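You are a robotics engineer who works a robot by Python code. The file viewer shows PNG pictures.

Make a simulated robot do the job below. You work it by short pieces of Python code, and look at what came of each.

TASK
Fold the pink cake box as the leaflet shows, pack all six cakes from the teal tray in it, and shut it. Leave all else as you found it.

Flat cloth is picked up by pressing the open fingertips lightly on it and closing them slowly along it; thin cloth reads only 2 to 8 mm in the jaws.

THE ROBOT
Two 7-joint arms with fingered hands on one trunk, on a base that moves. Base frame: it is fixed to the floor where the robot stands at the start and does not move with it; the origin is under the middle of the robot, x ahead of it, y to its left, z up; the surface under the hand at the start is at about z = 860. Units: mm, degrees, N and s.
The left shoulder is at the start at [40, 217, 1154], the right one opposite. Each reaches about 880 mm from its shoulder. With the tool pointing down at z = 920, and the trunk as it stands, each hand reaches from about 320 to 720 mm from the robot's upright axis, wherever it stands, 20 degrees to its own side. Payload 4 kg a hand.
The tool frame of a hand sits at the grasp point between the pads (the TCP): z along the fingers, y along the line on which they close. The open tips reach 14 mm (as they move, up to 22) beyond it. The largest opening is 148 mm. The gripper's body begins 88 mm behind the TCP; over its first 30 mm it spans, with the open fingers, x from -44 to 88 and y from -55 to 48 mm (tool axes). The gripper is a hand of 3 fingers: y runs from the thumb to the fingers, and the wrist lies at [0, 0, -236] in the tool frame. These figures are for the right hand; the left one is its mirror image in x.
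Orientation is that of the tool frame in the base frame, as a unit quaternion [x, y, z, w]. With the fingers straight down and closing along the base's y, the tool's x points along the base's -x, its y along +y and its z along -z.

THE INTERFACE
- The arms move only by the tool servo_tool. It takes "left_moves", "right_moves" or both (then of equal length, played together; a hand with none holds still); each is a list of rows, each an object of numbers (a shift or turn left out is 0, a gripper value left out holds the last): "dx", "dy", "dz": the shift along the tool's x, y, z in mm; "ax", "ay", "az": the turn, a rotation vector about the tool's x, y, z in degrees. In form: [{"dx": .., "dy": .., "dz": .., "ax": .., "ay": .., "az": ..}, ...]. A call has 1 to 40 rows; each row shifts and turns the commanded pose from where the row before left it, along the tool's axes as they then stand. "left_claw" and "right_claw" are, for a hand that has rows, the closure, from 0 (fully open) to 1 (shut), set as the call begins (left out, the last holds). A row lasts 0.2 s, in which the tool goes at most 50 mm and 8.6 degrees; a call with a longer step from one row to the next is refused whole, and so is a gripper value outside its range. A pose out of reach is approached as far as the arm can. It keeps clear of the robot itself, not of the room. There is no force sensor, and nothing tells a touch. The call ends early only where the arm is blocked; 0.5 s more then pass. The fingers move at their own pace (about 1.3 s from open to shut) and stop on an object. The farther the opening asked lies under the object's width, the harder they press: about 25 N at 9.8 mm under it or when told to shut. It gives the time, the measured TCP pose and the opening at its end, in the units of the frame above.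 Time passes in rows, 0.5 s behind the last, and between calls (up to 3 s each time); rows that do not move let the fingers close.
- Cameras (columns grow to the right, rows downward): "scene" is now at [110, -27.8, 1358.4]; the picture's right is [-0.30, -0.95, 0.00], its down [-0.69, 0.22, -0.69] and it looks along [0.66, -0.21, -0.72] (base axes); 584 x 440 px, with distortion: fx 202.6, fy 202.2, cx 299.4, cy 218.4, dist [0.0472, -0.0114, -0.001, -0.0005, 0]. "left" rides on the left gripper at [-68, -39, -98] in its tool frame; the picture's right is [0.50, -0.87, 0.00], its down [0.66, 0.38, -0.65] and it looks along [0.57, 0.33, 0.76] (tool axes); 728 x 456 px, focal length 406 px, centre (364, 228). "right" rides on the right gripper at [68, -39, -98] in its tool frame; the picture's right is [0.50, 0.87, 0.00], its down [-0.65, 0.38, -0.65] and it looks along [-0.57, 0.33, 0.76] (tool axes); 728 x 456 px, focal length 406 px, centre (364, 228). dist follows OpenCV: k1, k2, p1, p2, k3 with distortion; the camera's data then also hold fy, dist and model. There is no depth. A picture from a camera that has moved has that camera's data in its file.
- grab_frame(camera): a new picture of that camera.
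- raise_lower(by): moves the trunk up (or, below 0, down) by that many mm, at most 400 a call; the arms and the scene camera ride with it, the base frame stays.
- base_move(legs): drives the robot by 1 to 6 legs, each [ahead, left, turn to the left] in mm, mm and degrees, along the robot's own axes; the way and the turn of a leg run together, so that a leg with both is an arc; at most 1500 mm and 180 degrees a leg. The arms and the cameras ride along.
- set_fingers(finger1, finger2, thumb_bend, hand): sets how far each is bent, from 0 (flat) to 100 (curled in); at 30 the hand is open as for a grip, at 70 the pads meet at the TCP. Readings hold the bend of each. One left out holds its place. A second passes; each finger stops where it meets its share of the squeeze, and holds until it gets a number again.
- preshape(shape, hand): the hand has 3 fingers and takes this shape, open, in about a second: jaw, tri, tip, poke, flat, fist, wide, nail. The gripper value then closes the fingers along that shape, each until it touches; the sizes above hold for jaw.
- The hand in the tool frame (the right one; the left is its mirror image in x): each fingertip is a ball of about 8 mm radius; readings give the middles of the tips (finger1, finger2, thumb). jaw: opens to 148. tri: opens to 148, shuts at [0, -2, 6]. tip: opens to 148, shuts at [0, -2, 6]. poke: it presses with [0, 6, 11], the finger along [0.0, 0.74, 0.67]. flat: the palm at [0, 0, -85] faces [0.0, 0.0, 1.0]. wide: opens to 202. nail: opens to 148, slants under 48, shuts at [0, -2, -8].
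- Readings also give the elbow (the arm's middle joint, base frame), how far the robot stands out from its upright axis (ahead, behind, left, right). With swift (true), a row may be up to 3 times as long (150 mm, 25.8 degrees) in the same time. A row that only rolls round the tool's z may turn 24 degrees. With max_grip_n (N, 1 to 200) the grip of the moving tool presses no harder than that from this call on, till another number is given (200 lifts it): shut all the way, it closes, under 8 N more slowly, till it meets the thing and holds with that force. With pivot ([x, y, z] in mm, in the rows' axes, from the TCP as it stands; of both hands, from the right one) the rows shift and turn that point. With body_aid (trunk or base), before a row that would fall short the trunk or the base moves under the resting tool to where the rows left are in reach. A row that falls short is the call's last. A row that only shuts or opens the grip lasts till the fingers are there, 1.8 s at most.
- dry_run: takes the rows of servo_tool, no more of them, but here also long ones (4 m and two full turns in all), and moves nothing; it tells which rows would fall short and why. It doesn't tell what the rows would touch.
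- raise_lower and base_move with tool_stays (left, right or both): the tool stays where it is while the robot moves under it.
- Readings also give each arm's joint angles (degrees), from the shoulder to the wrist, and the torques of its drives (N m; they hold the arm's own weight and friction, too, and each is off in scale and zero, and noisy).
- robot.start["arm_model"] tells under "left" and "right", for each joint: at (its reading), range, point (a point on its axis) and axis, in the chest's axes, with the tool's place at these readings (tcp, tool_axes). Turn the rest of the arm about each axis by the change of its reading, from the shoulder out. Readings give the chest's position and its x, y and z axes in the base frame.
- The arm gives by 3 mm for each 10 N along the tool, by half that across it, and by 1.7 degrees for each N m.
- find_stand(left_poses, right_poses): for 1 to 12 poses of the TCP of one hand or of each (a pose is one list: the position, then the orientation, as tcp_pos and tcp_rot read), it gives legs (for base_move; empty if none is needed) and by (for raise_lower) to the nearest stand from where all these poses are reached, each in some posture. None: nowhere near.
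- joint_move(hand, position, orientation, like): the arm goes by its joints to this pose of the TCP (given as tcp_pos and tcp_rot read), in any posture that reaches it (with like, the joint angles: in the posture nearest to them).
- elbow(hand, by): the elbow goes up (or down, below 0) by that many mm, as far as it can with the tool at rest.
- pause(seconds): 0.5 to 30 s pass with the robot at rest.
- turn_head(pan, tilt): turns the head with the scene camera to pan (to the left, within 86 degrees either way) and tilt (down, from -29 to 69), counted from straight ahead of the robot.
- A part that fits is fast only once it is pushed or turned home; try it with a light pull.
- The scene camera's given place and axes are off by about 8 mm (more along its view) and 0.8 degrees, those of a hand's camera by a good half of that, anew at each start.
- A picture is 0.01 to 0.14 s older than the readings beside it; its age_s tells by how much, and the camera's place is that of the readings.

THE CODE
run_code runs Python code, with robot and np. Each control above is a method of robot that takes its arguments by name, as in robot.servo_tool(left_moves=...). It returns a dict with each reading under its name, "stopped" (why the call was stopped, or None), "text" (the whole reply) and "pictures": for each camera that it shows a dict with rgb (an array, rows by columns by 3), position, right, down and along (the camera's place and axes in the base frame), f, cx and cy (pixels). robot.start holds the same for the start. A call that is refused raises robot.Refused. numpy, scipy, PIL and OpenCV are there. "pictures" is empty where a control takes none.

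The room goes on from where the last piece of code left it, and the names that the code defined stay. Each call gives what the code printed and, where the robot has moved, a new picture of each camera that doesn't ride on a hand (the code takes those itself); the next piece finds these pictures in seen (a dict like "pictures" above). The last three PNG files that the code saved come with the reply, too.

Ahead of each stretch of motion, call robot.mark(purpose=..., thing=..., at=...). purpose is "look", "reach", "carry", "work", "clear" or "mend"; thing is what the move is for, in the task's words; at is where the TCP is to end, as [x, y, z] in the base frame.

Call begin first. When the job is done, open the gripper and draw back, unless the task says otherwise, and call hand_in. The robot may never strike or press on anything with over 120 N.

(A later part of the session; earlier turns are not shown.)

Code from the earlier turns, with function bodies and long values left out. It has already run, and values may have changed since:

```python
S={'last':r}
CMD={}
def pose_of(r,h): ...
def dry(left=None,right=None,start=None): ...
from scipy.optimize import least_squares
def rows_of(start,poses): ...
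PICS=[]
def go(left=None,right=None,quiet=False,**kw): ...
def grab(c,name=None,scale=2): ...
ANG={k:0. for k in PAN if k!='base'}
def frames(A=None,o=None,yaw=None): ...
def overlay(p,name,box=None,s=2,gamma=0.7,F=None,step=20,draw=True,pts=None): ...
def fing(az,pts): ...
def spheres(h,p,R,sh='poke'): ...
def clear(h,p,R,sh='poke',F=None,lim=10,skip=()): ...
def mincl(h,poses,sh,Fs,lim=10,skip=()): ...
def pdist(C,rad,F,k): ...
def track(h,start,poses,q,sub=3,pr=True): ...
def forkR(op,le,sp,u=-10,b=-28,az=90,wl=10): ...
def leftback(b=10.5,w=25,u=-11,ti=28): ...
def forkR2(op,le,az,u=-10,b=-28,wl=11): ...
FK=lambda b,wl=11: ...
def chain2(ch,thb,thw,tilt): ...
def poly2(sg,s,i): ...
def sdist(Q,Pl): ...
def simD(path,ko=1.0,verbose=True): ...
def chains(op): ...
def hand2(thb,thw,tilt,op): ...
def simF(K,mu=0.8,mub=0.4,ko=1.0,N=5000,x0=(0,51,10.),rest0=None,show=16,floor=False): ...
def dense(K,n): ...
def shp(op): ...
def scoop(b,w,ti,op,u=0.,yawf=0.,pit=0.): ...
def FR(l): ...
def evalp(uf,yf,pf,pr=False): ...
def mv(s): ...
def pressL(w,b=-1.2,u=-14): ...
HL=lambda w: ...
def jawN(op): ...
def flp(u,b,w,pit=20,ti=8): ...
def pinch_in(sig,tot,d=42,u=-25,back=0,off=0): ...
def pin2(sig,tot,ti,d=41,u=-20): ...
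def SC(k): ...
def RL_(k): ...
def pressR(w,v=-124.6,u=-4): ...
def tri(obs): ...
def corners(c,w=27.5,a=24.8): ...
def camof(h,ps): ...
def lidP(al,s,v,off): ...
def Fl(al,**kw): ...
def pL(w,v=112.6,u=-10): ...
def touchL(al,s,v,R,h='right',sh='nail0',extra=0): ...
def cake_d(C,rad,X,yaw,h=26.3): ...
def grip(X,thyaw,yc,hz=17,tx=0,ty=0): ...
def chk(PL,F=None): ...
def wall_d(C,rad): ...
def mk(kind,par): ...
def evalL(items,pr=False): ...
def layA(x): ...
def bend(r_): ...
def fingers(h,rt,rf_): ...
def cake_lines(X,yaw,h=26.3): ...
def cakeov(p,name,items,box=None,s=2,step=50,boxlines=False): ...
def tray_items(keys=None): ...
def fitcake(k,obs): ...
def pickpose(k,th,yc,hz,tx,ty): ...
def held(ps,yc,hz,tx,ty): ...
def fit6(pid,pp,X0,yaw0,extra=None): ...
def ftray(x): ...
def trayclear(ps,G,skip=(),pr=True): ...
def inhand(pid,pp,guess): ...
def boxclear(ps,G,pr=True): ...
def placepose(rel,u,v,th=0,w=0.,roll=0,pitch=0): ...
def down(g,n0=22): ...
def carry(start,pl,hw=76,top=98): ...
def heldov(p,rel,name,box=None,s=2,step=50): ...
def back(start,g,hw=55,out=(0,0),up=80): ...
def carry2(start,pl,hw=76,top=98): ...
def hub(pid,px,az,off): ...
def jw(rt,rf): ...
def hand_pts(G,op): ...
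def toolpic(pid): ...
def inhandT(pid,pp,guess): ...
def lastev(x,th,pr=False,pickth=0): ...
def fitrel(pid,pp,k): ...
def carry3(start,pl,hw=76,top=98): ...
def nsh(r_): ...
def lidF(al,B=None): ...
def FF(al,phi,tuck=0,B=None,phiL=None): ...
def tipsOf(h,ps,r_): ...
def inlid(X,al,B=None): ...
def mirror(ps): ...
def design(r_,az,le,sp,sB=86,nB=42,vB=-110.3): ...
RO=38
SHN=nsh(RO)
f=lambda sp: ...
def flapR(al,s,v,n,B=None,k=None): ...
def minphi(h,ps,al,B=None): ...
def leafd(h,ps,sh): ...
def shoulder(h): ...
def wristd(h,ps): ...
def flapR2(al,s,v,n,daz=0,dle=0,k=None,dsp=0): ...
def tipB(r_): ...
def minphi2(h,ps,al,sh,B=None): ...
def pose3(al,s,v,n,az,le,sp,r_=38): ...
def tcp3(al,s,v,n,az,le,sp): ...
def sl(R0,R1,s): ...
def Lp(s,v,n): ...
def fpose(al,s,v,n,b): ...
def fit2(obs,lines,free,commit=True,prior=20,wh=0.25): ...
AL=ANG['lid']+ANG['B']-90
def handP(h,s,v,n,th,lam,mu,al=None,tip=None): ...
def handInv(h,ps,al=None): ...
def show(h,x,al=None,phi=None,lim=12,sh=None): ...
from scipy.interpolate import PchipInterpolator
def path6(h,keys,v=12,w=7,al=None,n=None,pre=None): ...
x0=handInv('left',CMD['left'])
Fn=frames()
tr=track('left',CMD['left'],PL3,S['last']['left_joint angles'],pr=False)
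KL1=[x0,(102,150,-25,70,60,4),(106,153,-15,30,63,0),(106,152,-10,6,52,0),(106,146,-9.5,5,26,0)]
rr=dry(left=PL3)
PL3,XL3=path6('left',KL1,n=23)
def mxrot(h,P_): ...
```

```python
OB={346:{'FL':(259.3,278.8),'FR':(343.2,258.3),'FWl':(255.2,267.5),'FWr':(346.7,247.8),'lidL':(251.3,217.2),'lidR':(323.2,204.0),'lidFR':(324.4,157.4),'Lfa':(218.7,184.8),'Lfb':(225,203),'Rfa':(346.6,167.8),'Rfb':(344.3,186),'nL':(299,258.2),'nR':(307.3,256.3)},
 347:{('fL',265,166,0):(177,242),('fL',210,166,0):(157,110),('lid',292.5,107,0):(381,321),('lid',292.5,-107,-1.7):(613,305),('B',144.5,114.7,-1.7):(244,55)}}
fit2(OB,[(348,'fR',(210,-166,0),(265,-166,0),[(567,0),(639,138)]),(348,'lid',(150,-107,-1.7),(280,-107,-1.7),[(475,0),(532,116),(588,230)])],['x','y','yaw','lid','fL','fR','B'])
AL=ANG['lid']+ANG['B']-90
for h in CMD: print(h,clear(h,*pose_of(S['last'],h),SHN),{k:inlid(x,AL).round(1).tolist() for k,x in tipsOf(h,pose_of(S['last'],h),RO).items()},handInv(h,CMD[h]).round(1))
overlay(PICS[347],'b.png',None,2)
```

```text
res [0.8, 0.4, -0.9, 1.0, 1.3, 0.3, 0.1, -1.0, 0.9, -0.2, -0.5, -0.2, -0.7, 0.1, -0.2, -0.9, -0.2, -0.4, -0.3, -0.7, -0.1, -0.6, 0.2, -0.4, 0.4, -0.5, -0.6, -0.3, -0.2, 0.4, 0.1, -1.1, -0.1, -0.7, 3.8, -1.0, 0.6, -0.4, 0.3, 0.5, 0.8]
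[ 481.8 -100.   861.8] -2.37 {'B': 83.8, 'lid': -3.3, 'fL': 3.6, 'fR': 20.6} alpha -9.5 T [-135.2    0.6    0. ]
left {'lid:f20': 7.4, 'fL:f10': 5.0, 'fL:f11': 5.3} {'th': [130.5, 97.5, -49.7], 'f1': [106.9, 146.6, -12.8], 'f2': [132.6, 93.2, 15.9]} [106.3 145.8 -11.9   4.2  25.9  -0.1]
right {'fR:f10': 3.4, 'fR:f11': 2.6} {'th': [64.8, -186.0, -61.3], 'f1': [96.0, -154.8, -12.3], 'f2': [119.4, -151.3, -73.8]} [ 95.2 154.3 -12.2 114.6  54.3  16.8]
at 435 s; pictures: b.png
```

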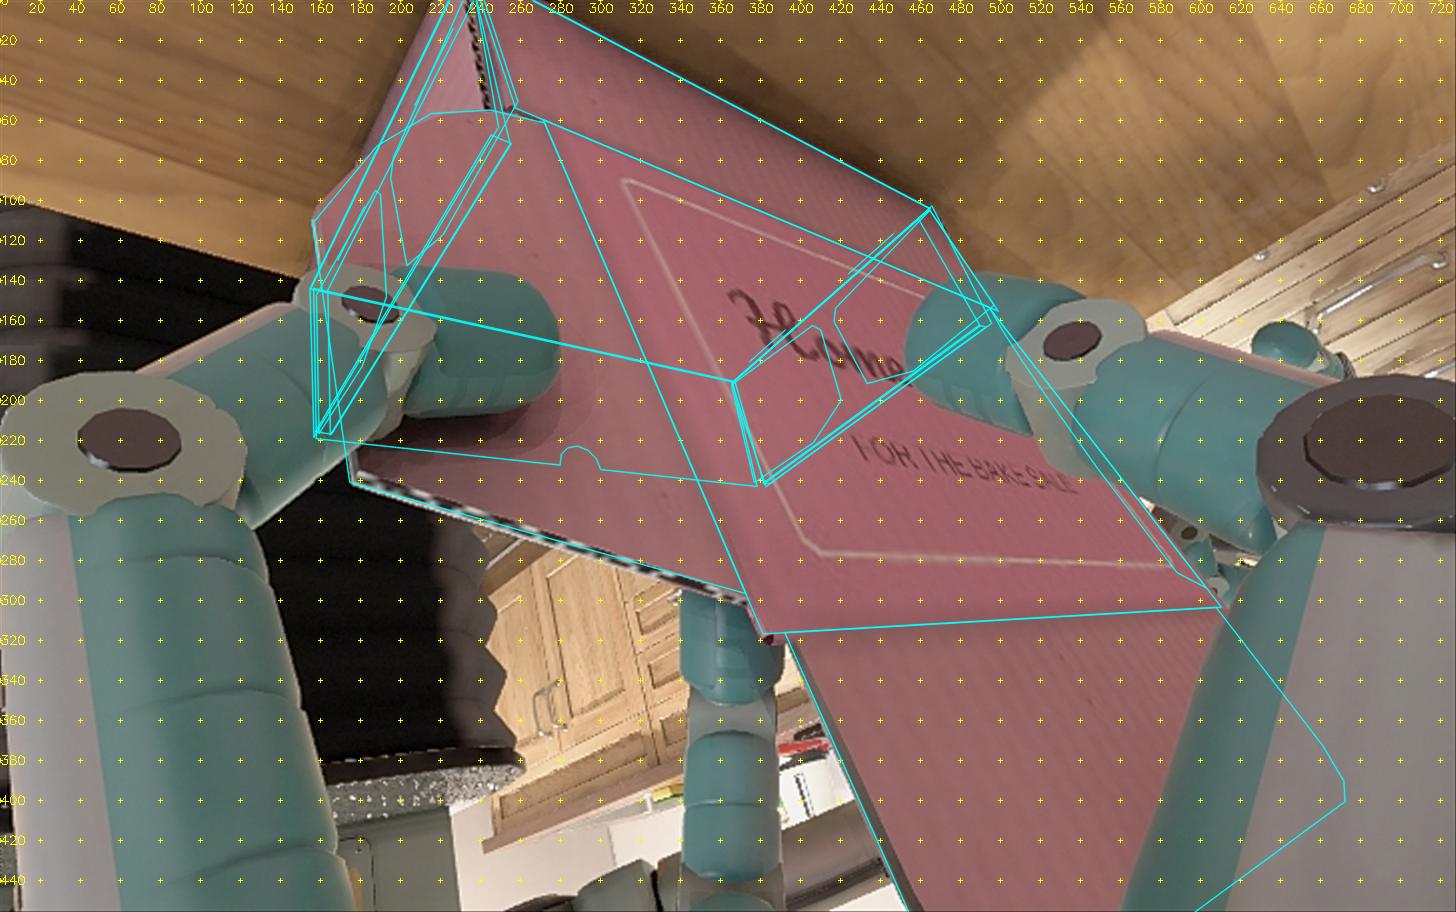

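```python
TA=fing(150,[nsh(38)['f'][0]])[0]
def fromA(h,s,v,n,th,lam,mu,al=None): return tuple(handInv(h,handP(h,s,v,n,th,lam,mu,al=al,tip=TA),al=al).round(1).tolist())
TW=[fromA('left',133,93,9,12,26,0),fromA('left',133,93,8,24,27,3),fromA('left',133,93,8,36,29,7),fromA('left',133,93,8,48,33,11),fromA('left',133,93,8,58,37,15),fromA('left',133,93,8,66,40,18)]
for x in TW: show('left',x)
for x in [(94,152,0,110,54,16),(93,149,10,106,54,15),(91,143,23,100,54,14),(89,133,35,96,54,13.3),(87,121,41,94.7,54,13.3)]: show('right',x)
```

```text
(105.6, 149.3, -11.3, 12.0, 26.0, 0.0) phi 2.0 {'th': [127, 105, -55], 'f1': [106, 149, -11], 'f2': [133, 93, 9]} {'lid:f20': 0.5, 'tuck:f20': 7.3, 'fL:f10': 0.5, 'fL:f11': 0.9, 'fL:f20': 7.8}
(103.7, 151.3, -0.4, 24.0, 27.0, 3.0) phi 15.0 {'th': [124, 117, -53], 'f1': [104, 151, 0], 'f2': [133, 93, 8]} {'lid:f20': -0.5, 'lid:f21': 11.0, 'tuck:f20': 6.0, 'tuck:f21': 10.5, 'fL:f10': 0.4, 'fL:f11': 1.6, 'fL:f20': 7.3}
(100.7, 150.3, 11.0, 36.0, 29.0, 7.0) phi 28.0 {'th': [121, 127, -47], 'f1': [101, 150, 11], 'f2': [133, 93, 8]} {'lid:f20': -0.5, 'lid:f21': 9.5, 'tuck:f20': 5.2, 'tuck:f21': 8.9, 'fL:f10': 0.2, 'fL:f11': 2.2, 'fL:f20': 7.3}
(95.7, 145.5, 21.5, 48.0, 33.0, 11.0) phi 43.0 {'th': [115, 134, -40], 'f1': [96, 145, 22], 'f2': [133, 93, 8]} {'lid:f20': -0.5, 'lid:f21': 8.1, 'tuck:f20': 4.2, 'tuck:f21': 7.2, 'fL:f10': 0.4, 'fL:f11': 4.2, 'fL:f20': 7.4}
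(91.2, 139.4, 28.8, 58.0, 37.0, 15.0) phi 56.0 {'th': [110, 138, -34], 'f1': [91, 139, 29], 'f2': [133, 93, 8]} {'lid:f20': -0.5, 'lid:f21': 7.1, 'tuck:f20': 3.4, 'tuck:f21': 5.8, 'fL:f10': 0.7, 'fL:f11': 6.4, 'fL:f20': 7.4}
(88.5, 133.8, 34.2, 66.0, 40.0, 18.0) phi 66.0 {'th': [105, 139, -29], 'f1': [88, 134, 34], 'f2': [133, 93, 8]} {'lid:f20': -0.5, 'lid:f21': 6.3, 'tuck:f20': 2.8, 'tuck:f21': 4.7, 'fL:f10': 0.6, 'fL:f11': 8.2, 'fL:f20': 7.3}
(94, 152, 0, 110, 54, 16) phi 30.0 {'th': [66, 182, -52], 'f1': [94, 152, 0], 'f2': [121, 145, -60]} {'fR:f10': 0.2, 'fR:f11': 0.2}
(93, 149, 10, 106, 54, 15) phi 40.0 {'th': [68, 177, -44], 'f1': [93, 149, 10], 'f2': [122, 140, -48]} {'fR:f10': 0.7, 'fR:f11': 0.7}
(91, 143, 23, 100, 54, 14) phi 51.0 {'th': [70, 168, -34], 'f1': [91, 143, 23], 'f2': [124, 130, -33]} {'fR:f10': 0.2, 'fR:f11': 0.2}
(89, 133, 35, 96, 54, 13.3) phi 67.0 {'th': [71, 156, -24], 'f1': [89, 133, 35], 'f2': [124, 117, -19]} {'lid:f20': 11.1, 'fR:f10': 0.3, 'fR:f11': 4.3, 'fR:f20': 11.1}
(87, 121, 41, 94.7, 54, 13.3) phi 85.0 {'th': [70, 143, -19], 'f1': [87, 121, 41], 'f2': [123, 104, -12]} {'lid:f20': 1.5, 'lid:f21': 6.3, 'tuck:f20': 7.9, 'tuck:f21': 7.9, 'fR:f10': 0.5, 'fR:f11': 10.5, 'fR:f20': 2.3, 'fR:f21': 7.2}
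at 435 s; pictures: none, as the robot has not moved
```

```python
def both(KL,KR,n=None,v=12,w=6,al=None):
    a,_=path6('left',[tuple(handInv('left',CMD['left'],al=al))]+KL,v=v,w=w,al=al); b,_=path6('right',[tuple(handInv('right',CMD['right'],al=al))]+KR,v=v,w=w,al=al)
    n=n or max(len(a),len(b))
    a,_=path6('left',[tuple(handInv('left',CMD['left'],al=al))]+KL,n=n,v=v,w=w,al=al); b,_=path6('right',[tuple(handInv('right',CMD['right'],al=al))]+KR,n=n,v=v,w=w,al=al)
    print('rows',n,round(mxrot('left',a),1),round(mxrot('right',b),1)); return a,b
def look3(box=(170,100,400,290),s=7,F=None):
    ps=grab('scene'); pl=grab('left'); pr=grab('right')
    overlay(ps,'a.png',box,s,F=F); overlay(pl,'b.png',None,2,F=F); overlay(pr,'c.png',None,2,F=F)
a,b=both(TW[:3],[(94.5,153,-6,112,54,16),(93,150,6,107,54,15)],n=9)
R_before=S['last']
robot.mark(purpose='work',thing="side flaps of the box's lid",at=a[-1][0].round().tolist())
r=go(left=a,right=b); print(r['left_fingertips'],r['right_fingertips'])
look3(F=FF(AL,39,phiL=30))
```

```text
rows 9 4.4 0.9
left [ 599.    17.6 1044.4] err [ 0.5 -0.9  0.2] [ 0.4  0.1 -0.7] w 59.8 bend [56.0, 55.0, 45.0] q [95, 31, -78, 86, -100, 96, 38]
right [ 603.7 -261.8 1015.3] err [-1.  -0.4 -1.2] [-0.2  0.1 -0.2] w 59.3 bend [56.0, 56.0, 46.0] q [79, 45, -65, 65, -84, 101, 57]
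[[-31.9, 19.2, -2.4], [34.0, 20.2, -0.5], [-0.2, -37.6, -1.2]] [[32.6, 18.9, -2.0], [-31.8, 18.2, -1.5], [-0.2, -37.1, -1.7]]
pic scene 349
pic left 350
pic right 351
at 437 s; pictures: scene, a.png, b.png, c.png
```

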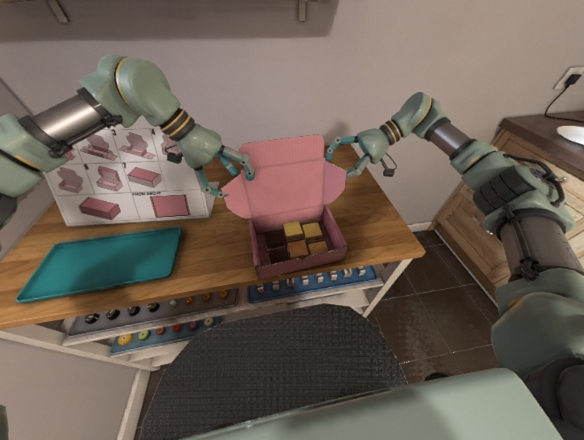

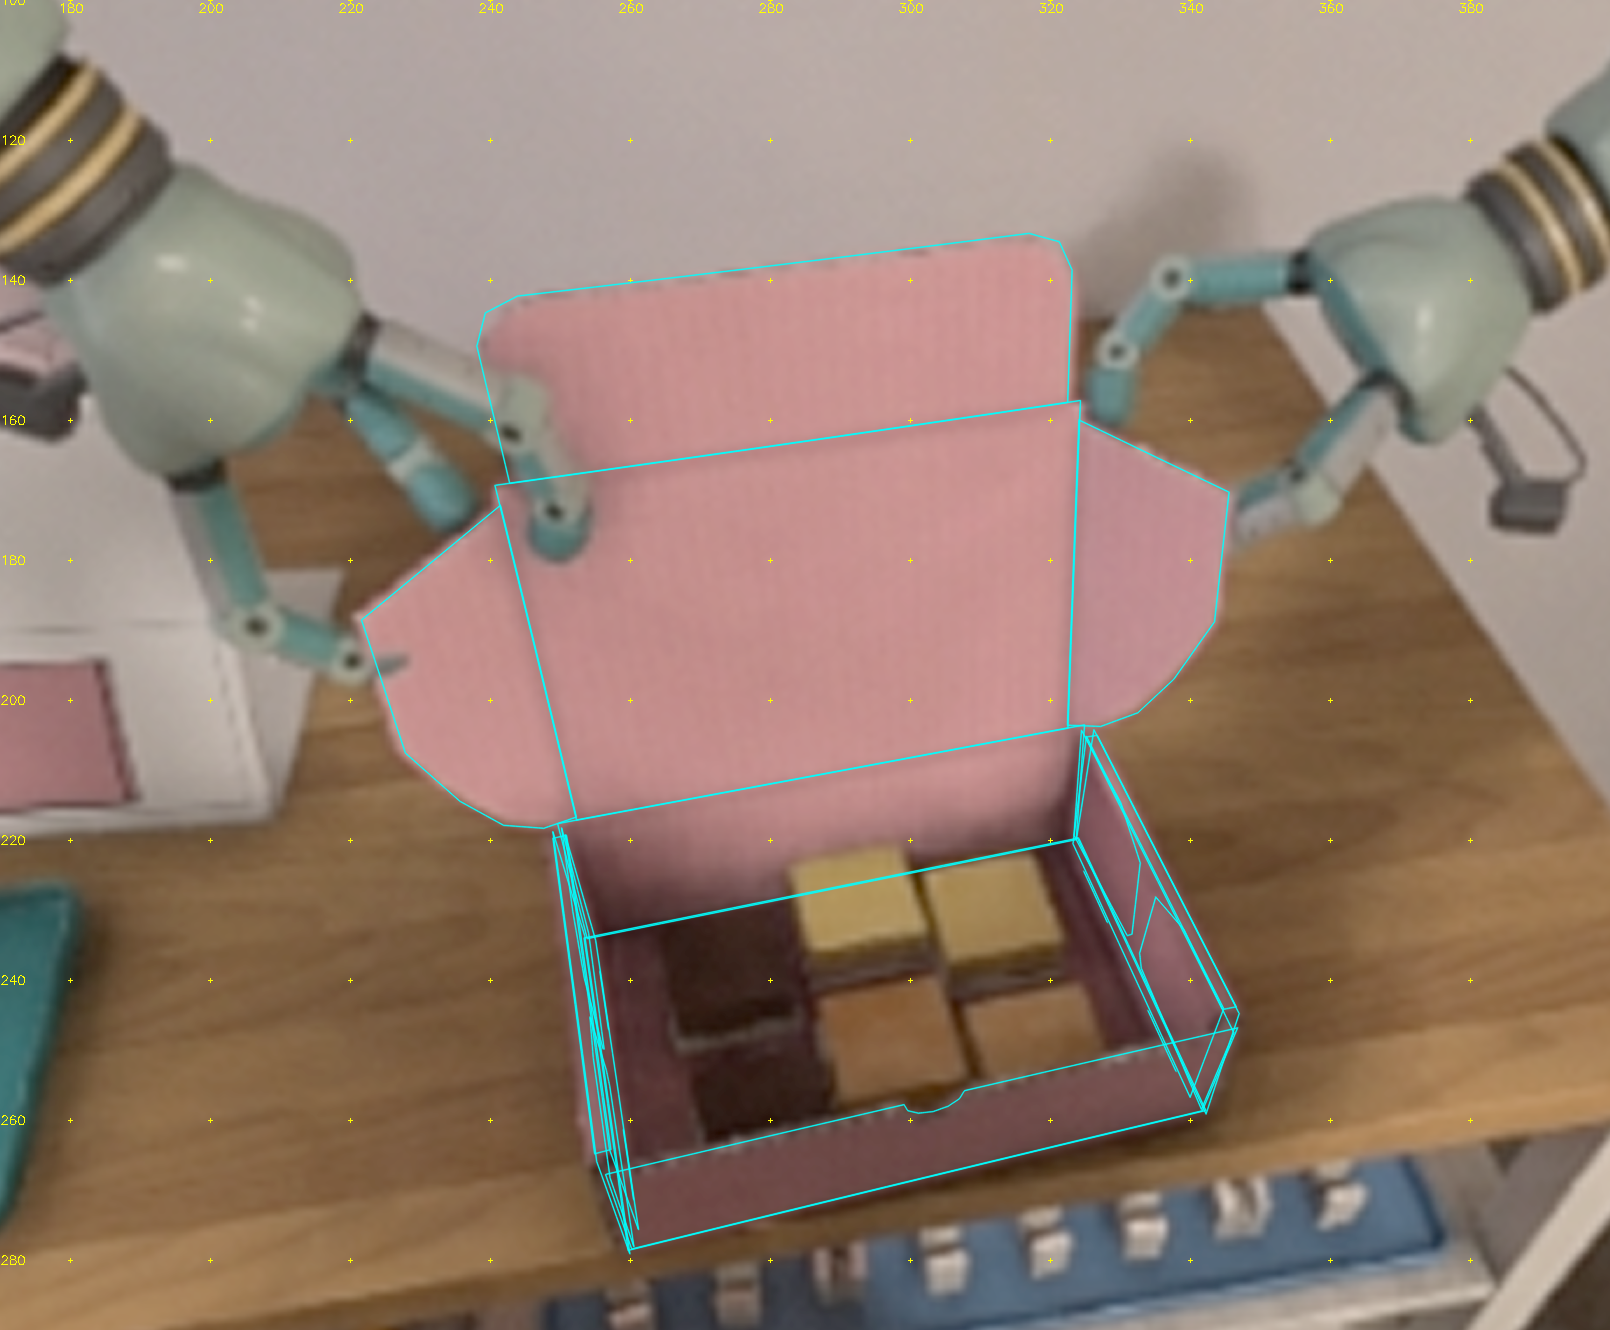

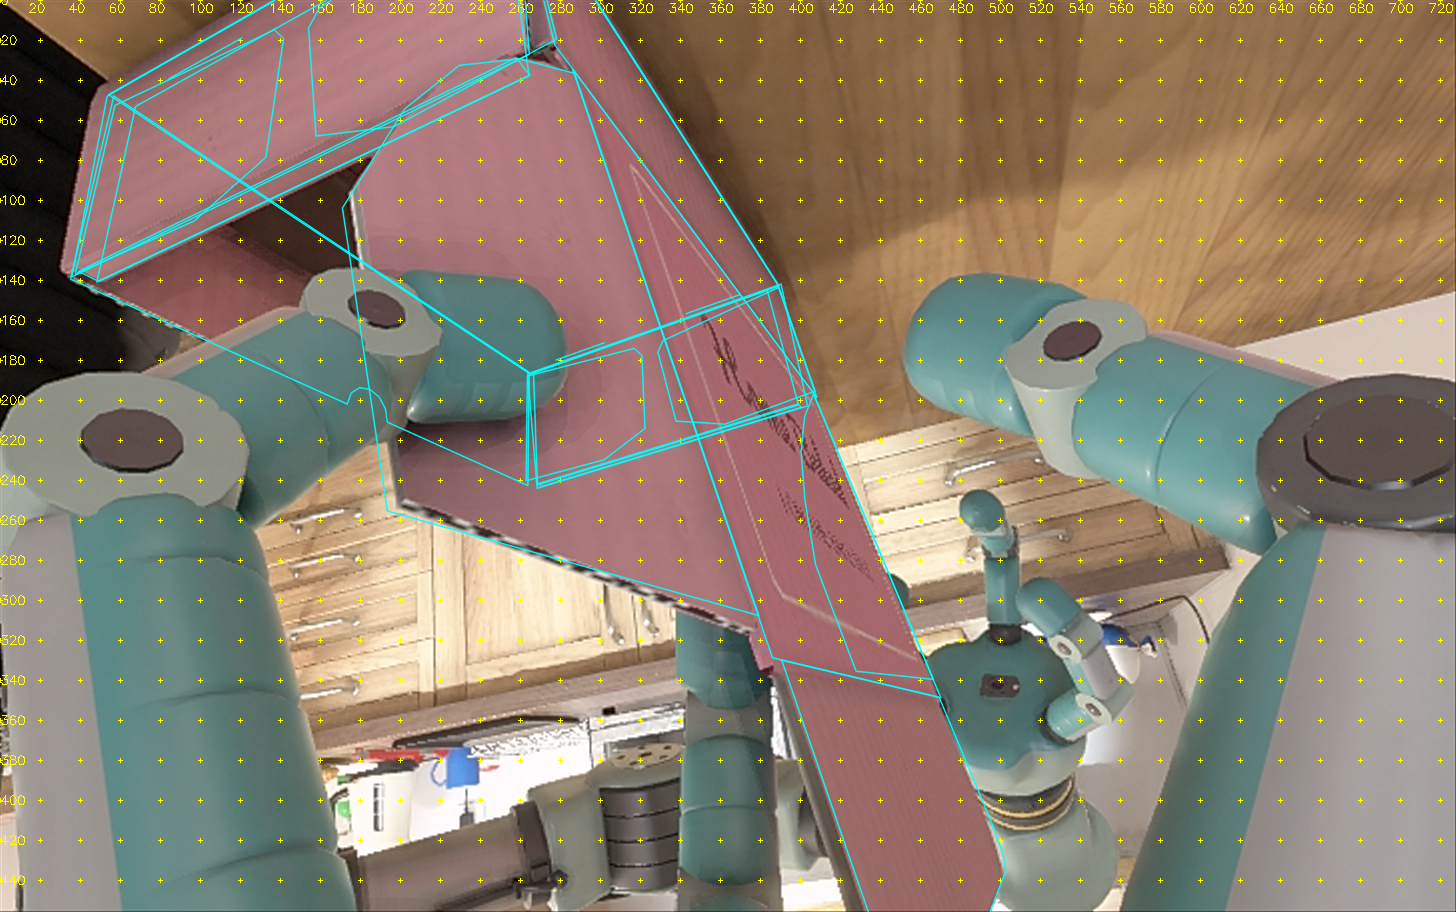

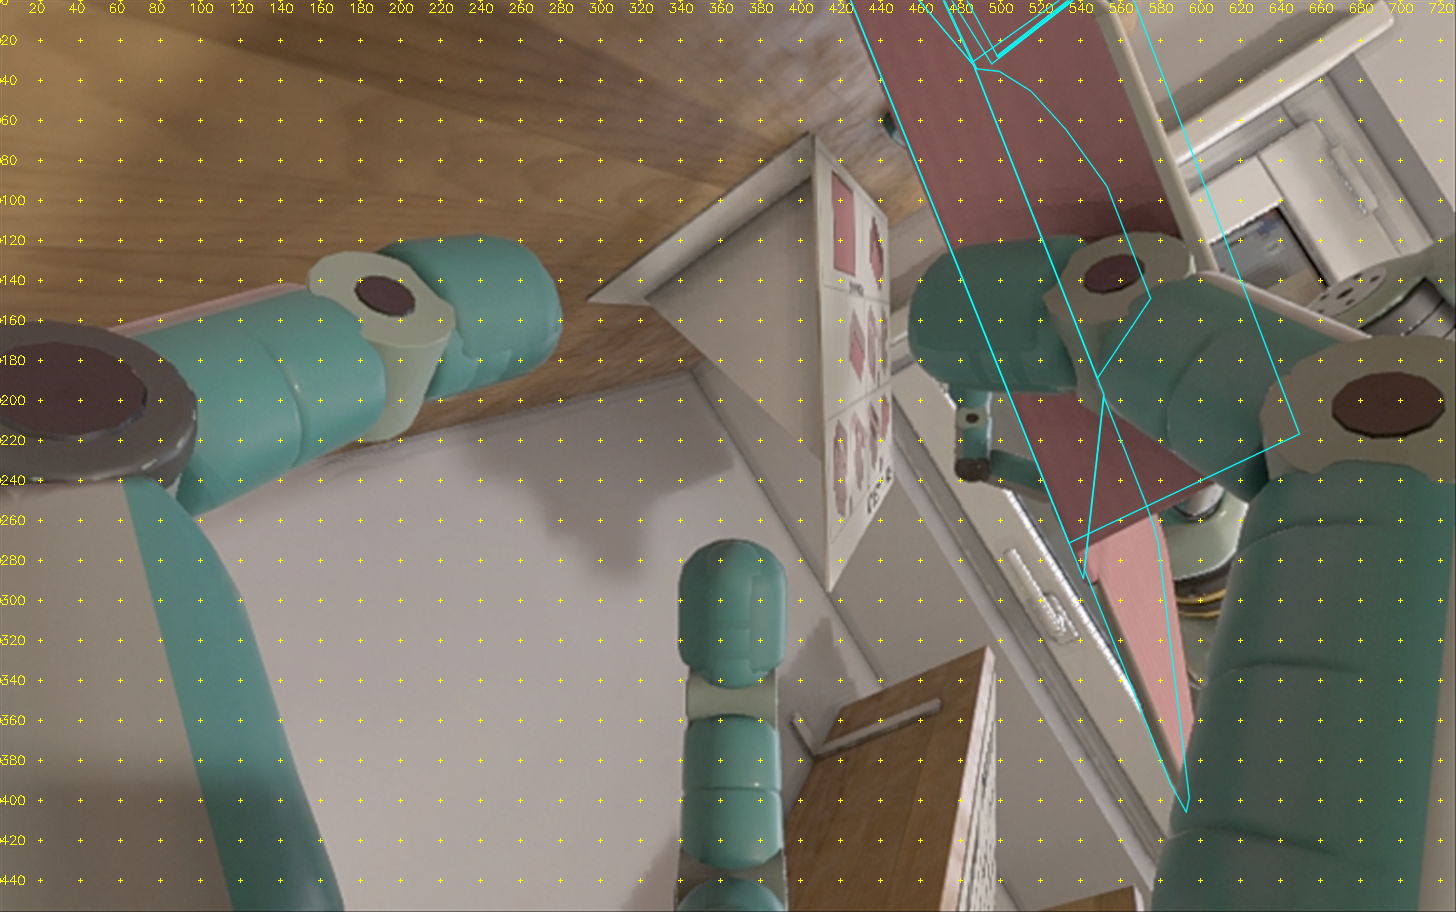

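```python
a,b=both(TW[3:],[(91,144,21,101,54,14),(89,134,34,96,54,13.3)],n=9)
robot.mark(purpose='work',thing="side flaps of the box's lid",at=a[-1][0].round().tolist())
r=go(left=a,right=b); print(r['left_fingertips'],r['right_fingertips'])
look3(F=FF(AL,64,phiL=64))
```

```text
rows 9 4.1 1.4
left [ 585.9   18.9 1036. ] err [ 2.4  1.4 -1.1] [ 0.2  0.  -0.5] w 59.8 bend [55.0, 56.0, 45.0] q [84, 40, -68, 102, -105, 82, 75]
right [ 578.6 -241.1 1023.3] err [ 0.4 -1.   1.3] [ 0.3 -0.1  0.2] w 59.3 bend [56.0, 56.0, 46.0] q [77, 48, -63, 75, -84, 98, 55]
[[-32.6, 18.7, -0.2], [32.8, 18.6, -2.2], [-0.2, -37.6, -1.2]] [[32.9, 18.3, -1.9], [-31.8, 18.2, -1.5], [-0.2, -37.1, -1.7]]
pic scene 352
pic left 353
pic right 354
at 440 s; pictures: scene, a.png, b.png, c.png
```

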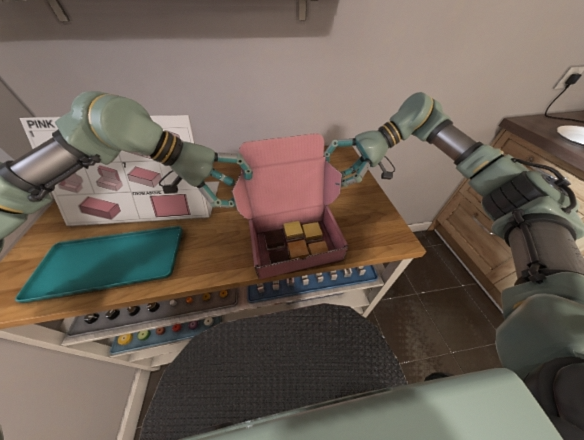

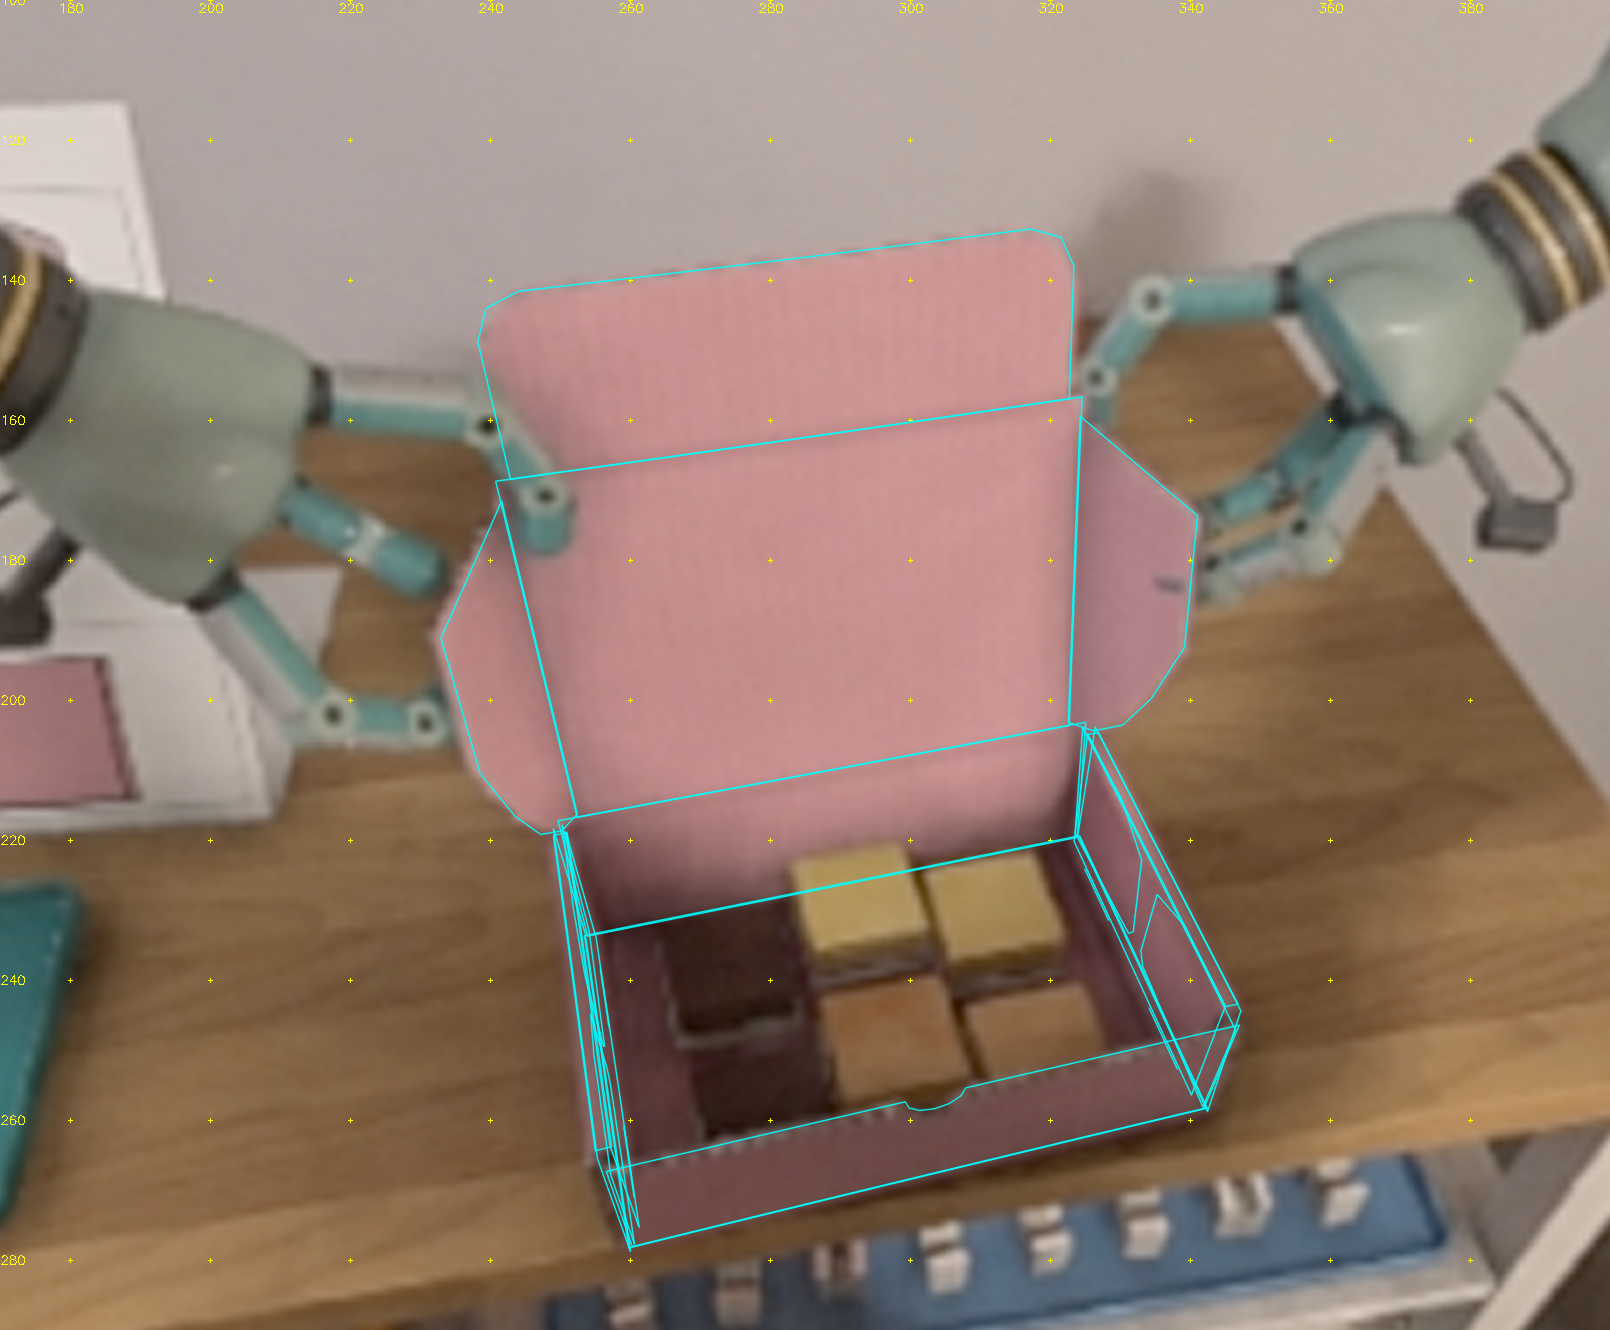

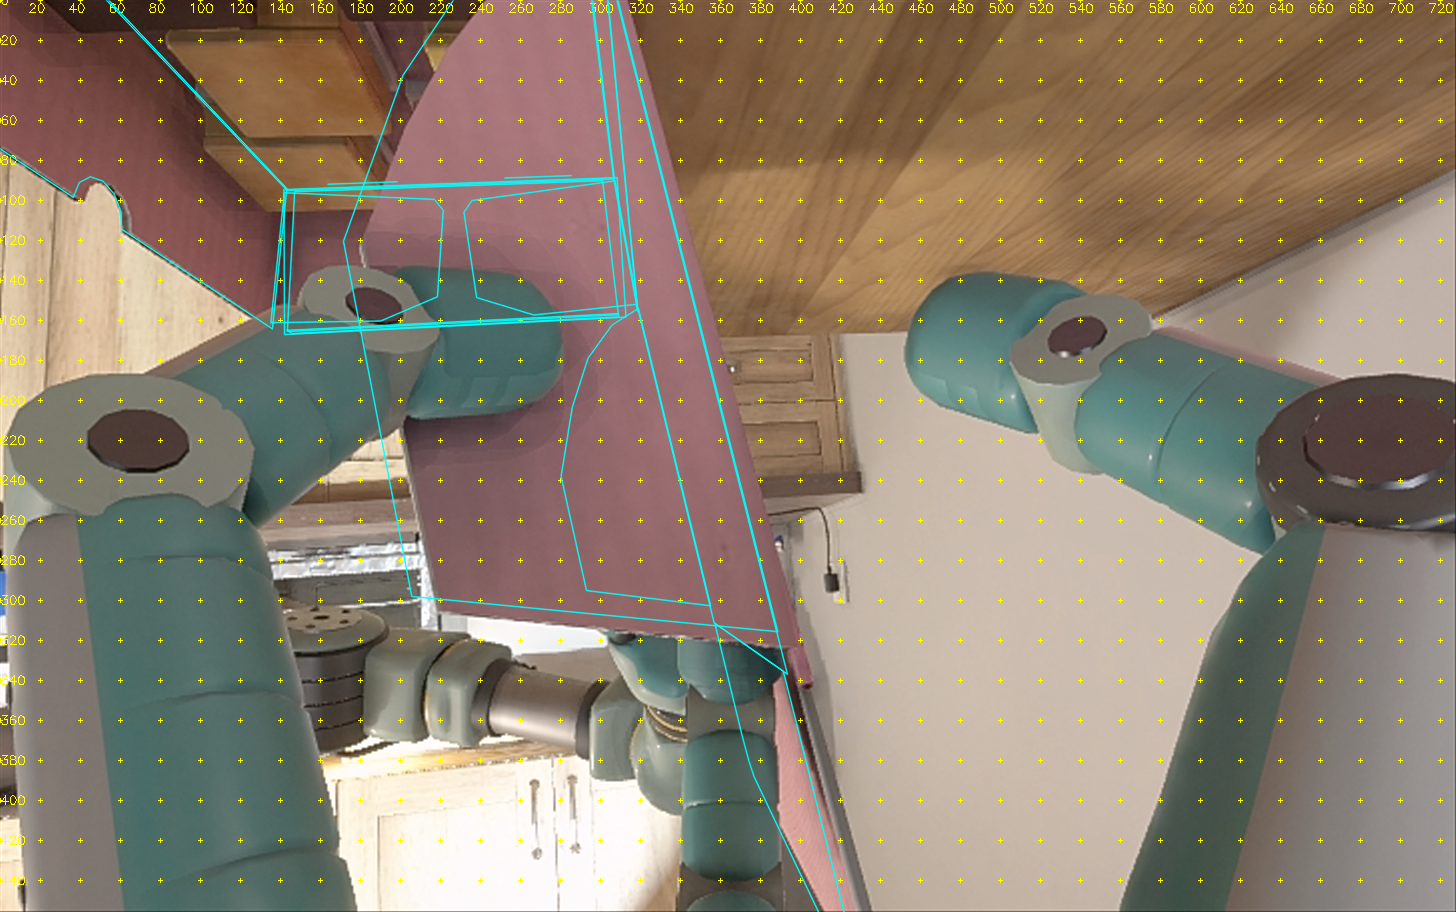

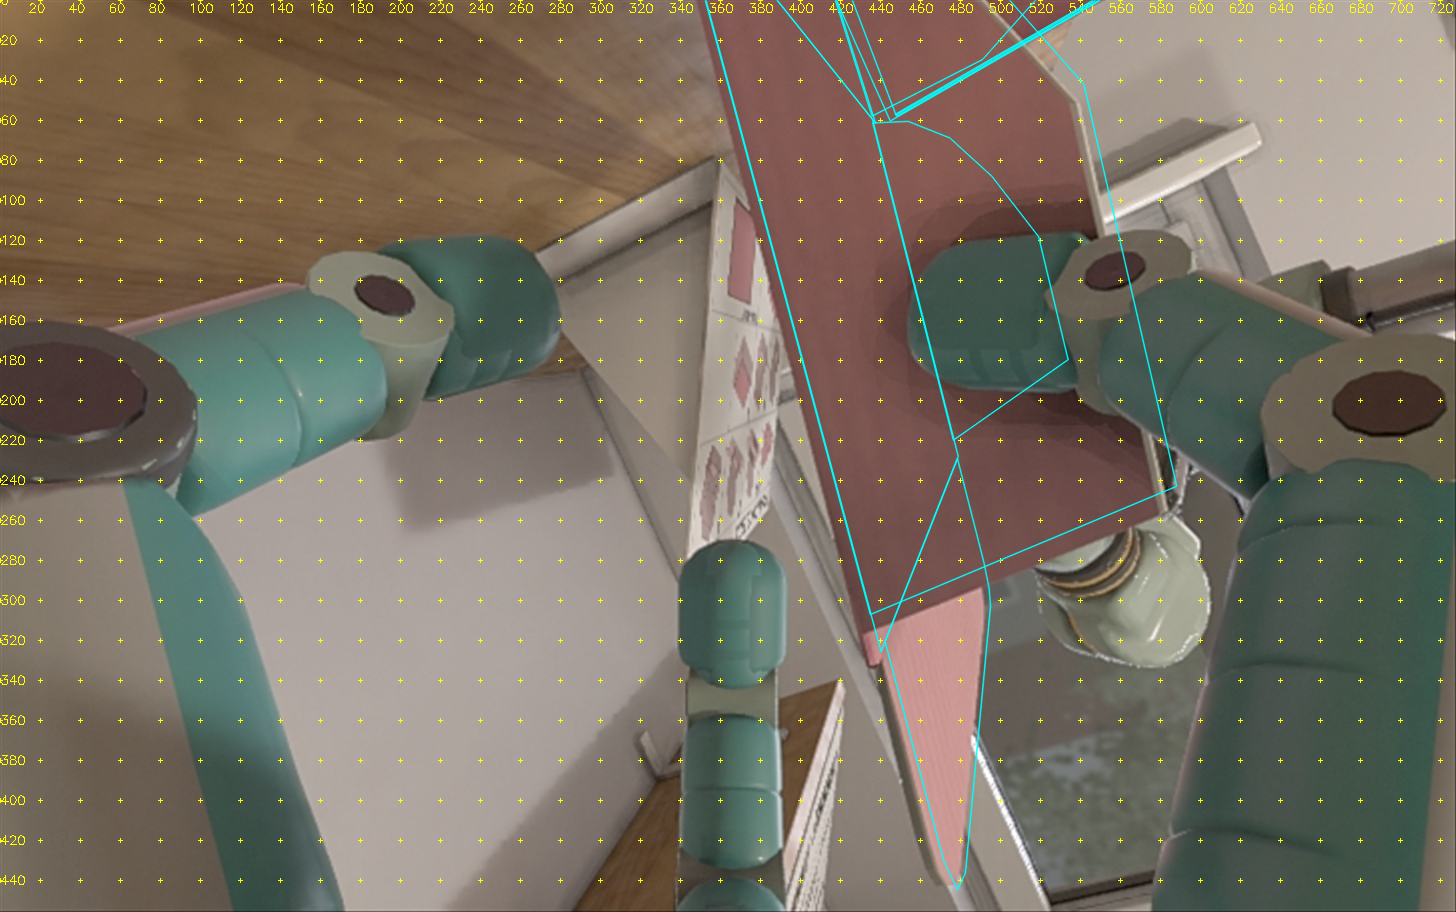

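```python
def twoTip(h,P1,P2,lam,mu,al=None):
    """f1 at P1, f2 toward P2 (lid coordinates, v outboard), lean as near to lam, mu as may be"""
    al=AL if al is None else al; P1=np.array(P1,float); d=np.array(P2,float)-P1; d/=np.linalg.norm(d)
    def f(x):
        ps=handP('right',*P1,*x,al=al); q=inlid(ps[0]+ps[1].apply(TA),al)*[1,-1,1]-P1
        return np.r_[(q/np.linalg.norm(q)-d)*300,(x[1]-lam)*0.1,(x[2]-mu)*0.1]
    x=least_squares(f,[75,lam,mu]).x; return tuple(np.r_[P1,x].round(1).tolist())
EX=[twoTip('left',(91,132,35),(147,103,15),52,16),twoTip('left',(94,130,36),(157,117,18),68,12),twoTip('left',(94,128,37),(152,124,0),68,10),twoTip('left',(91,125,39),(135,117,-12),60,11),(87,118,41,94.7,54,13.3),(86,111,42,94.7,54,13.3)]
for x in EX: show('left',x)
a,X=path6('left',[tuple(handInv('left',CMD['left']))]+EX,n=20)
for ps,x in zip(a,X):
    nm,C,rad=spheres('left',*ps,SHN); sel=np.array([n_.startswith('f1') for n_ in nm])
    for ph in np.arange(130,-20,-1.):
        if pdist(C[sel],rad[sel],FF(AL,ph),'fL').min()<0: break
    print(x[:6].round().astype(int).tolist(),ph,inlid(tipsOf('left',ps,RO)['f2'],AL).round().astype(int).tolist(),{k:v for k,v in clear('left',*ps,SHN,F=FF(AL,ph-2),lim=9).items() if 'f1' not in k})
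print(mxrot('left',a)); tr=track('left',CMD['left'],a,S['last']['left_joint angles'],pr=False); print([t[0].round().astype(int).tolist() for t in tr[::4]],tr[-1][0].round(),max(t[1] for t in tr))
```

```text
(91.0, 132.0, 35.0, 63.5, 58.3, 18.2) phi 68.0 {'th': [108, 134, -28], 'f1': [91, 132, 35], 'f2': [147, 103, 15]} {'lid:f20': 6.6, 'tuck:f20': 6.7, 'fL:f10': 0.1, 'fL:f11': 10.4, 'fL:f20': 4.7}
(94.0, 130.0, 36.0, 58.4, 77.2, 13.1) phi 71.0 {'th': [111, 130, -28], 'f1': [94, 130, 36], 'f2': [156, 117, 18]} {'fL:f10': 0.1, 'fL:f11': 11.7}
(94.0, 128.0, 37.0, 73.8, 85.4, 11.3) phi 74.0 {'th': [91, 129, -29], 'f1': [94, 128, 37], 'f2': [149, 124, 2]} {'lid:f20': 8.1, 'fL:f10': 0.1, 'fL:f11': 10.7, 'fL:f20': 9.4}
(91.0, 125.0, 39.0, 98.3, 71.4, 20.1) phi 79.0 {'th': [72, 138, -23], 'f1': [91, 125, 39], 'f2': [134, 117, -11]} {'lid:f20': 4.7, 'fL:f10': 0.4, 'fL:f11': 10.5, 'fL:f20': 4.7}
(87, 118, 41, 94.7, 54, 13.3) phi 89.0 {'th': [70, 140, -19], 'f1': [87, 118, 41], 'f2': [123, 101, -12]} {'lid:f20': 1.5, 'lid:f21': 6.3, 'tuck:f20': 7.0, 'tuck:f21': 7.0, 'fL:f10': 0.5, 'fL:f11': 11.6, 'fL:f20': 3.4, 'fL:f21': 7.4}
(86, 111, 42, 94.7, 54, 13.3) phi 98.0 {'th': [69, 133, -18], 'f1': [86, 111, 42], 'f2': [122, 94, -11]} {'lid:f20': 0.5, 'lid:f21': 4.8, 'tuck:f20': 5.9, 'tuck:f21': 4.8, 'fL:f10': 0.1, 'fL:f20': 7.2, 'fL:f21': 8.1}
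[89, 133, 34, 66, 43, 18] 65.0 [136, 95, 9] {'lid:f20': 0.7, 'lid:f21': 8.8, 'tuck:f20': 3.4, 'tuck:f21': 6.1, 'fL:f20': 6.5}
[89, 133, 34, 65, 47, 18] 66.0 [138, 96, 10] {'lid:f20': 1.9, 'tuck:f20': 4.0, 'tuck:f21': 7.5, 'fL:f20': 5.5}
[90, 133, 35, 65, 50, 18] 66.0 [141, 98, 12] {'lid:f20': 3.4, 'tuck:f20': 4.9, 'fL:f20': 4.6}
[90, 132, 35, 64, 54, 18] 67.0 [144, 101, 14] {'lid:f20': 5.0, 'tuck:f20': 5.6, 'fL:f20': 4.4}
[91, 132, 35, 63, 59, 18] 67.0 [147, 104, 15] {'lid:f20': 6.9, 'tuck:f20': 7.0, 'fL:f20': 5.3}
[92, 131, 35, 62, 65, 17] 68.0 [151, 108, 17] {'lid:f20': 8.9, 'fL:f20': 7.2}
[93, 131, 36, 60, 71, 15] 69.0 [154, 112, 18] {}
[94, 130, 36, 58, 77, 13] 70.0 [156, 117, 18] {}
[94, 129, 36, 61, 81, 12] 71.0 [156, 120, 16] {}
[94, 129, 37, 67, 84, 12] 72.0 [153, 123, 9] {}
[94, 128, 37, 74, 85, 11] 73.0 [149, 124, 2] {'lid:f20': 8.1}
[94, 127, 38, 82, 83, 13] 75.0 [144, 123, -4] {'lid:f20': 6.5, 'fL:f20': 6.6}
[93, 126, 38, 92, 79, 17] 76.0 [139, 120, -8] {'lid:f20': 5.9, 'fL:f20': 5.7}
[91, 126, 39, 98, 74, 20] 77.0 [135, 118, -10] {'lid:f20': 5.5, 'fL:f20': 5.4}
[91, 124, 39, 98, 69, 20] 79.0 [133, 116, -11] {'lid:f20': 3.6, 'fL:f20': 3.5}
[89, 123, 40, 97, 63, 18] 81.0 [130, 111, -11] {'lid:f20': 1.8, 'fL:f20': 2.0}
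[89, 122, 40, 96, 58, 15] 83.0 [126, 107, -12] {'lid:f20': 1.5, 'lid:f21': 6.9, 'tuck:f20': 8.4, 'fL:f20': 1.9, 'fL:f21': 8.8}
[88, 120, 41, 95, 55, 14] 86.0 [124, 104, -12] {'lid:f20': 1.7, 'lid:f21': 6.4, 'tuck:f20': 7.6, 'tuck:f21': 7.6, 'fL:f20': 2.8, 'fL:f21': 7.6}
[87, 117, 41, 95, 54, 13] 89.0 [123, 101, -12] {'lid:f20': 1.3, 'lid:f21': 6.0, 'tuck:f20': 6.7, 'tuck:f21': 6.7, 'fL:f20': 3.7, 'fL:f21': 7.3}
[86, 111, 42, 95, 54, 13] 97.0 [122, 94, -11] {'lid:f20': 0.5, 'lid:f21': 4.8, 'tuck:f20': 5.9, 'tuck:f21': 4.8, 'fL:f20': 7.2, 'fL:f21': 8.1}
7.717181111521037
[[81, 40, -66, 102, -103, 79, 74], [70, 43, -57, 102, -92, 68, 64], [54, 41, -44, 96, -73, 64, 45], [55, 42, -48, 96, -72, 61, 71], [71, 43, -61, 100, -89, 67, 96]] [ 74.  41. -64. 100. -92.  69.  99.] 0.006702567804258502
at 440 s; pictures: none, as the robot has not moved
```

```python
EX=[twoTip('left',(92,131,35),(150,101,15),54,16),twoTip('left',(97,128,36),(160,117,18),70,12),twoTip('left',(97,126,37),(155,124,0),70,10),twoTip('left',(93,125,38),(135,120,-14),62,11),twoTip('left',(88,119,40),(123,104,-14),54,13.3),(86,109.5,42,94.7,54,13.3)]
a,X=path6('left',[tuple(handInv('left',CMD['left']))]+EX,n=21)
xr=handInv('right',CMD['right']); xl=handInv('left',CMD['left']); xe=np.array([86,109.5,42,94.7,54,13.3]); b=[]
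for ps,x in zip(a,X):
    nm,C,rad=spheres('left',*ps,SHN); sel=np.array([n_.startswith('f1') for n_ in nm])
    for ph in np.arange(130,-20,-1.):
        if pdist(C[sel],rad[sel],FF(AL,ph),'fL').min()<0: break
    t=(xl[1]-x[1])/(xl[1]-xe[1]); y=xr+(xe-xr)*t; y[2]=x[2]; b.append(handP('right',*y))
    print(x[:6].round().astype(int).tolist(),ph,inlid(tipsOf('left',ps,RO)['f2'],AL).round().astype(int).tolist(),{k:v for k,v in clear('left',*ps,SHN,F=FF(AL,ph-2),lim=9).items() if 'f1' not in k},y[:3].round(),{k:v for k,v in clear('right',*b[-1],SHN,F=FF(AL,ph-2),lim=5).items() if 'f1' not in k})
print(mxrot('left',a)); rr=dry(left=a,right=b)
```

```text
[89, 133, 34, 65, 43, 18] 65.0 [136, 94, 9] {'lid:f20': 1.0, 'tuck:f20': 3.7, 'tuck:f21': 6.4, 'fL:f20': 6.9} [ 89. 133.  34.] {}
[90, 133, 34, 65, 47, 18] 66.0 [139, 96, 11] {'lid:f20': 2.5, 'tuck:f20': 4.4, 'tuck:f21': 8.1, 'fL:f20': 6.2} [ 89. 133.  34.] {}
[90, 132, 35, 64, 51, 18] 67.0 [142, 98, 13] {'lid:f20': 4.0, 'tuck:f20': 5.4, 'fL:f20': 5.6} [ 89. 132.  35.] {}
[91, 132, 35, 63, 55, 18] 68.0 [145, 100, 14] {'lid:f20': 5.7, 'tuck:f20': 6.0, 'fL:f20': 5.7} [ 89. 132.  35.] {}
[92, 131, 35, 62, 59, 17] 69.0 [148, 103, 16] {'lid:f20': 7.4, 'tuck:f20': 7.4, 'fL:f20': 6.7} [ 89. 131.  35.] {}
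[94, 130, 35, 61, 65, 17] 70.0 [152, 106, 17] {'fL:f20': 8.9} [ 89. 130.  35.] {}
[96, 129, 36, 60, 72, 15] 71.0 [156, 111, 18] {} [ 88. 129.  36.] {}
[97, 128, 36, 58, 77, 13] 73.0 [159, 116, 18] {} [ 88. 128.  36.] {}
[97, 127, 36, 60, 82, 12] 74.0 [159, 119, 16] {} [ 88. 128.  36.] {}
[97, 127, 37, 65, 86, 11] 75.0 [157, 123, 10] {} [ 88. 127.  37.] {}
[97, 126, 37, 72, 88, 11] 76.0 [153, 124, 2] {'lid:f20': 8.8} [ 88. 126.  37.] {}
[97, 126, 37, 82, 86, 13] 77.0 [148, 123, -4] {'lid:f20': 7.1, 'fL:f20': 8.2} [ 88. 126.  37.] {}
[95, 125, 38, 93, 83, 17] 77.0 [141, 122, -10] {'lid:f20': 7.8, 'fL:f20': 7.6} [ 88. 126.  38.] {}
[94, 125, 38, 101, 78, 21] 77.0 [135, 121, -13] {'lid:f20': 8.9, 'fL:f20': 8.8} [ 88. 125.  38.] {}
[92, 125, 38, 102, 73, 21] 78.0 [133, 119, -13] {'lid:f20': 7.7, 'fL:f20': 7.6} [ 88. 125.  38.] {'lid:f20': 4.9}
[91, 124, 39, 101, 67, 19] 79.0 [130, 115, -14] {'lid:f20': 6.0, 'fL:f20': 6.1} [ 88. 124.  39.] {'lid:f20': 4.5, 'fR:f20': 4.8}
[90, 123, 39, 100, 61, 17] 81.0 [127, 112, -14] {'lid:f20': 4.8, 'fL:f20': 5.0} [ 88. 123.  39.] {'lid:f20': 4.0, 'fR:f20': 4.4}
[89, 121, 39, 98, 57, 15] 83.0 [125, 108, -14] {'lid:f20': 4.3, 'fL:f20': 4.6} [ 87. 121.  39.] {'lid:f20': 3.5, 'fR:f20': 4.1}
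[88, 119, 40, 97, 55, 14] 86.0 [123, 105, -14] {'lid:f20': 3.8, 'fL:f20': 4.5} [ 87. 119.  40.] {'lid:f20': 2.9, 'fR:f20': 4.0}
[87, 116, 41, 96, 54, 14] 91.0 [122, 100, -13] {'lid:f20': 2.5, 'lid:f21': 7.3, 'tuck:f20': 8.1, 'tuck:f21': 8.1, 'fL:f20': 5.0, 'fL:f21': 8.6} [ 87. 116.  41.] {'lid:f20': 2.0, 'fR:f20': 4.9}
[86, 110, 42, 95, 54, 13] 99.0 [122, 93, -11] {'lid:f20': 0.5, 'lid:f21': 4.8, 'tuck:f20': 5.9, 'tuck:f21': 4.7, 'fL:f20': 8.4, 'fL:f21': 8.5} [ 86. 110.  42.] {'lid:f20': 0.5, 'lid:f21': 4.8, 'tuck:f21': 4.7}
7.992760099492518
every row is in reach
left fingertips at the last pose, as now bent (base frame): [[542.0, 8.0, 1020.0], [599.0, -9.0, 1047.0], [599.0, 28.0, 994.0]]
right fingertips at the last pose, as now bent (base frame): [[533.0, -214.0, 1022.0], [590.0, -200.0, 1049.0], [588.0, -237.0, 995.0]]
at 440 s; pictures: scene
```

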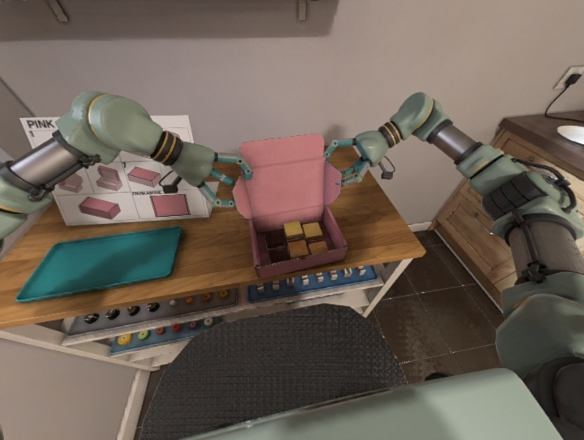

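```python
robot.mark(purpose='work',thing="side flaps of the box's lid",at=a[-1][0].round().tolist())
r=go(left=a,right=b); print(r['left_fingertips'],r['right_fingertips'])
look3(F=FF(AL,97,phiL=97))
```

```text
left [ 580.3    7.9 1019.2] err [ 0.3  0.9 -1.8] [-0.2  0.2 -0.2] w 60.8 bend [54.0, 55.0, 45.0] q [75, 42, -66, 101, -90, 68, 99]
right [ 570.6 -215.4 1022.6] err [-0.3 -0.7  1.6] [-0.1  0.2 -0.2] w 59.4 bend [55.0, 56.0, 46.0] q [75, 48, -62, 81, -84, 94, 60]
[[-35.5, 18.7, 0.3], [32.5, 19.1, -1.1], [-0.2, -37.6, -1.2]] [[33.3, 18.7, -2.0], [-31.8, 18.2, -1.5], [-0.2, -37.1, -1.7]]
pic scene 355
pic left 356
pic right 357
at 445 s; pictures: scene, a.png, b.png, c.png
```

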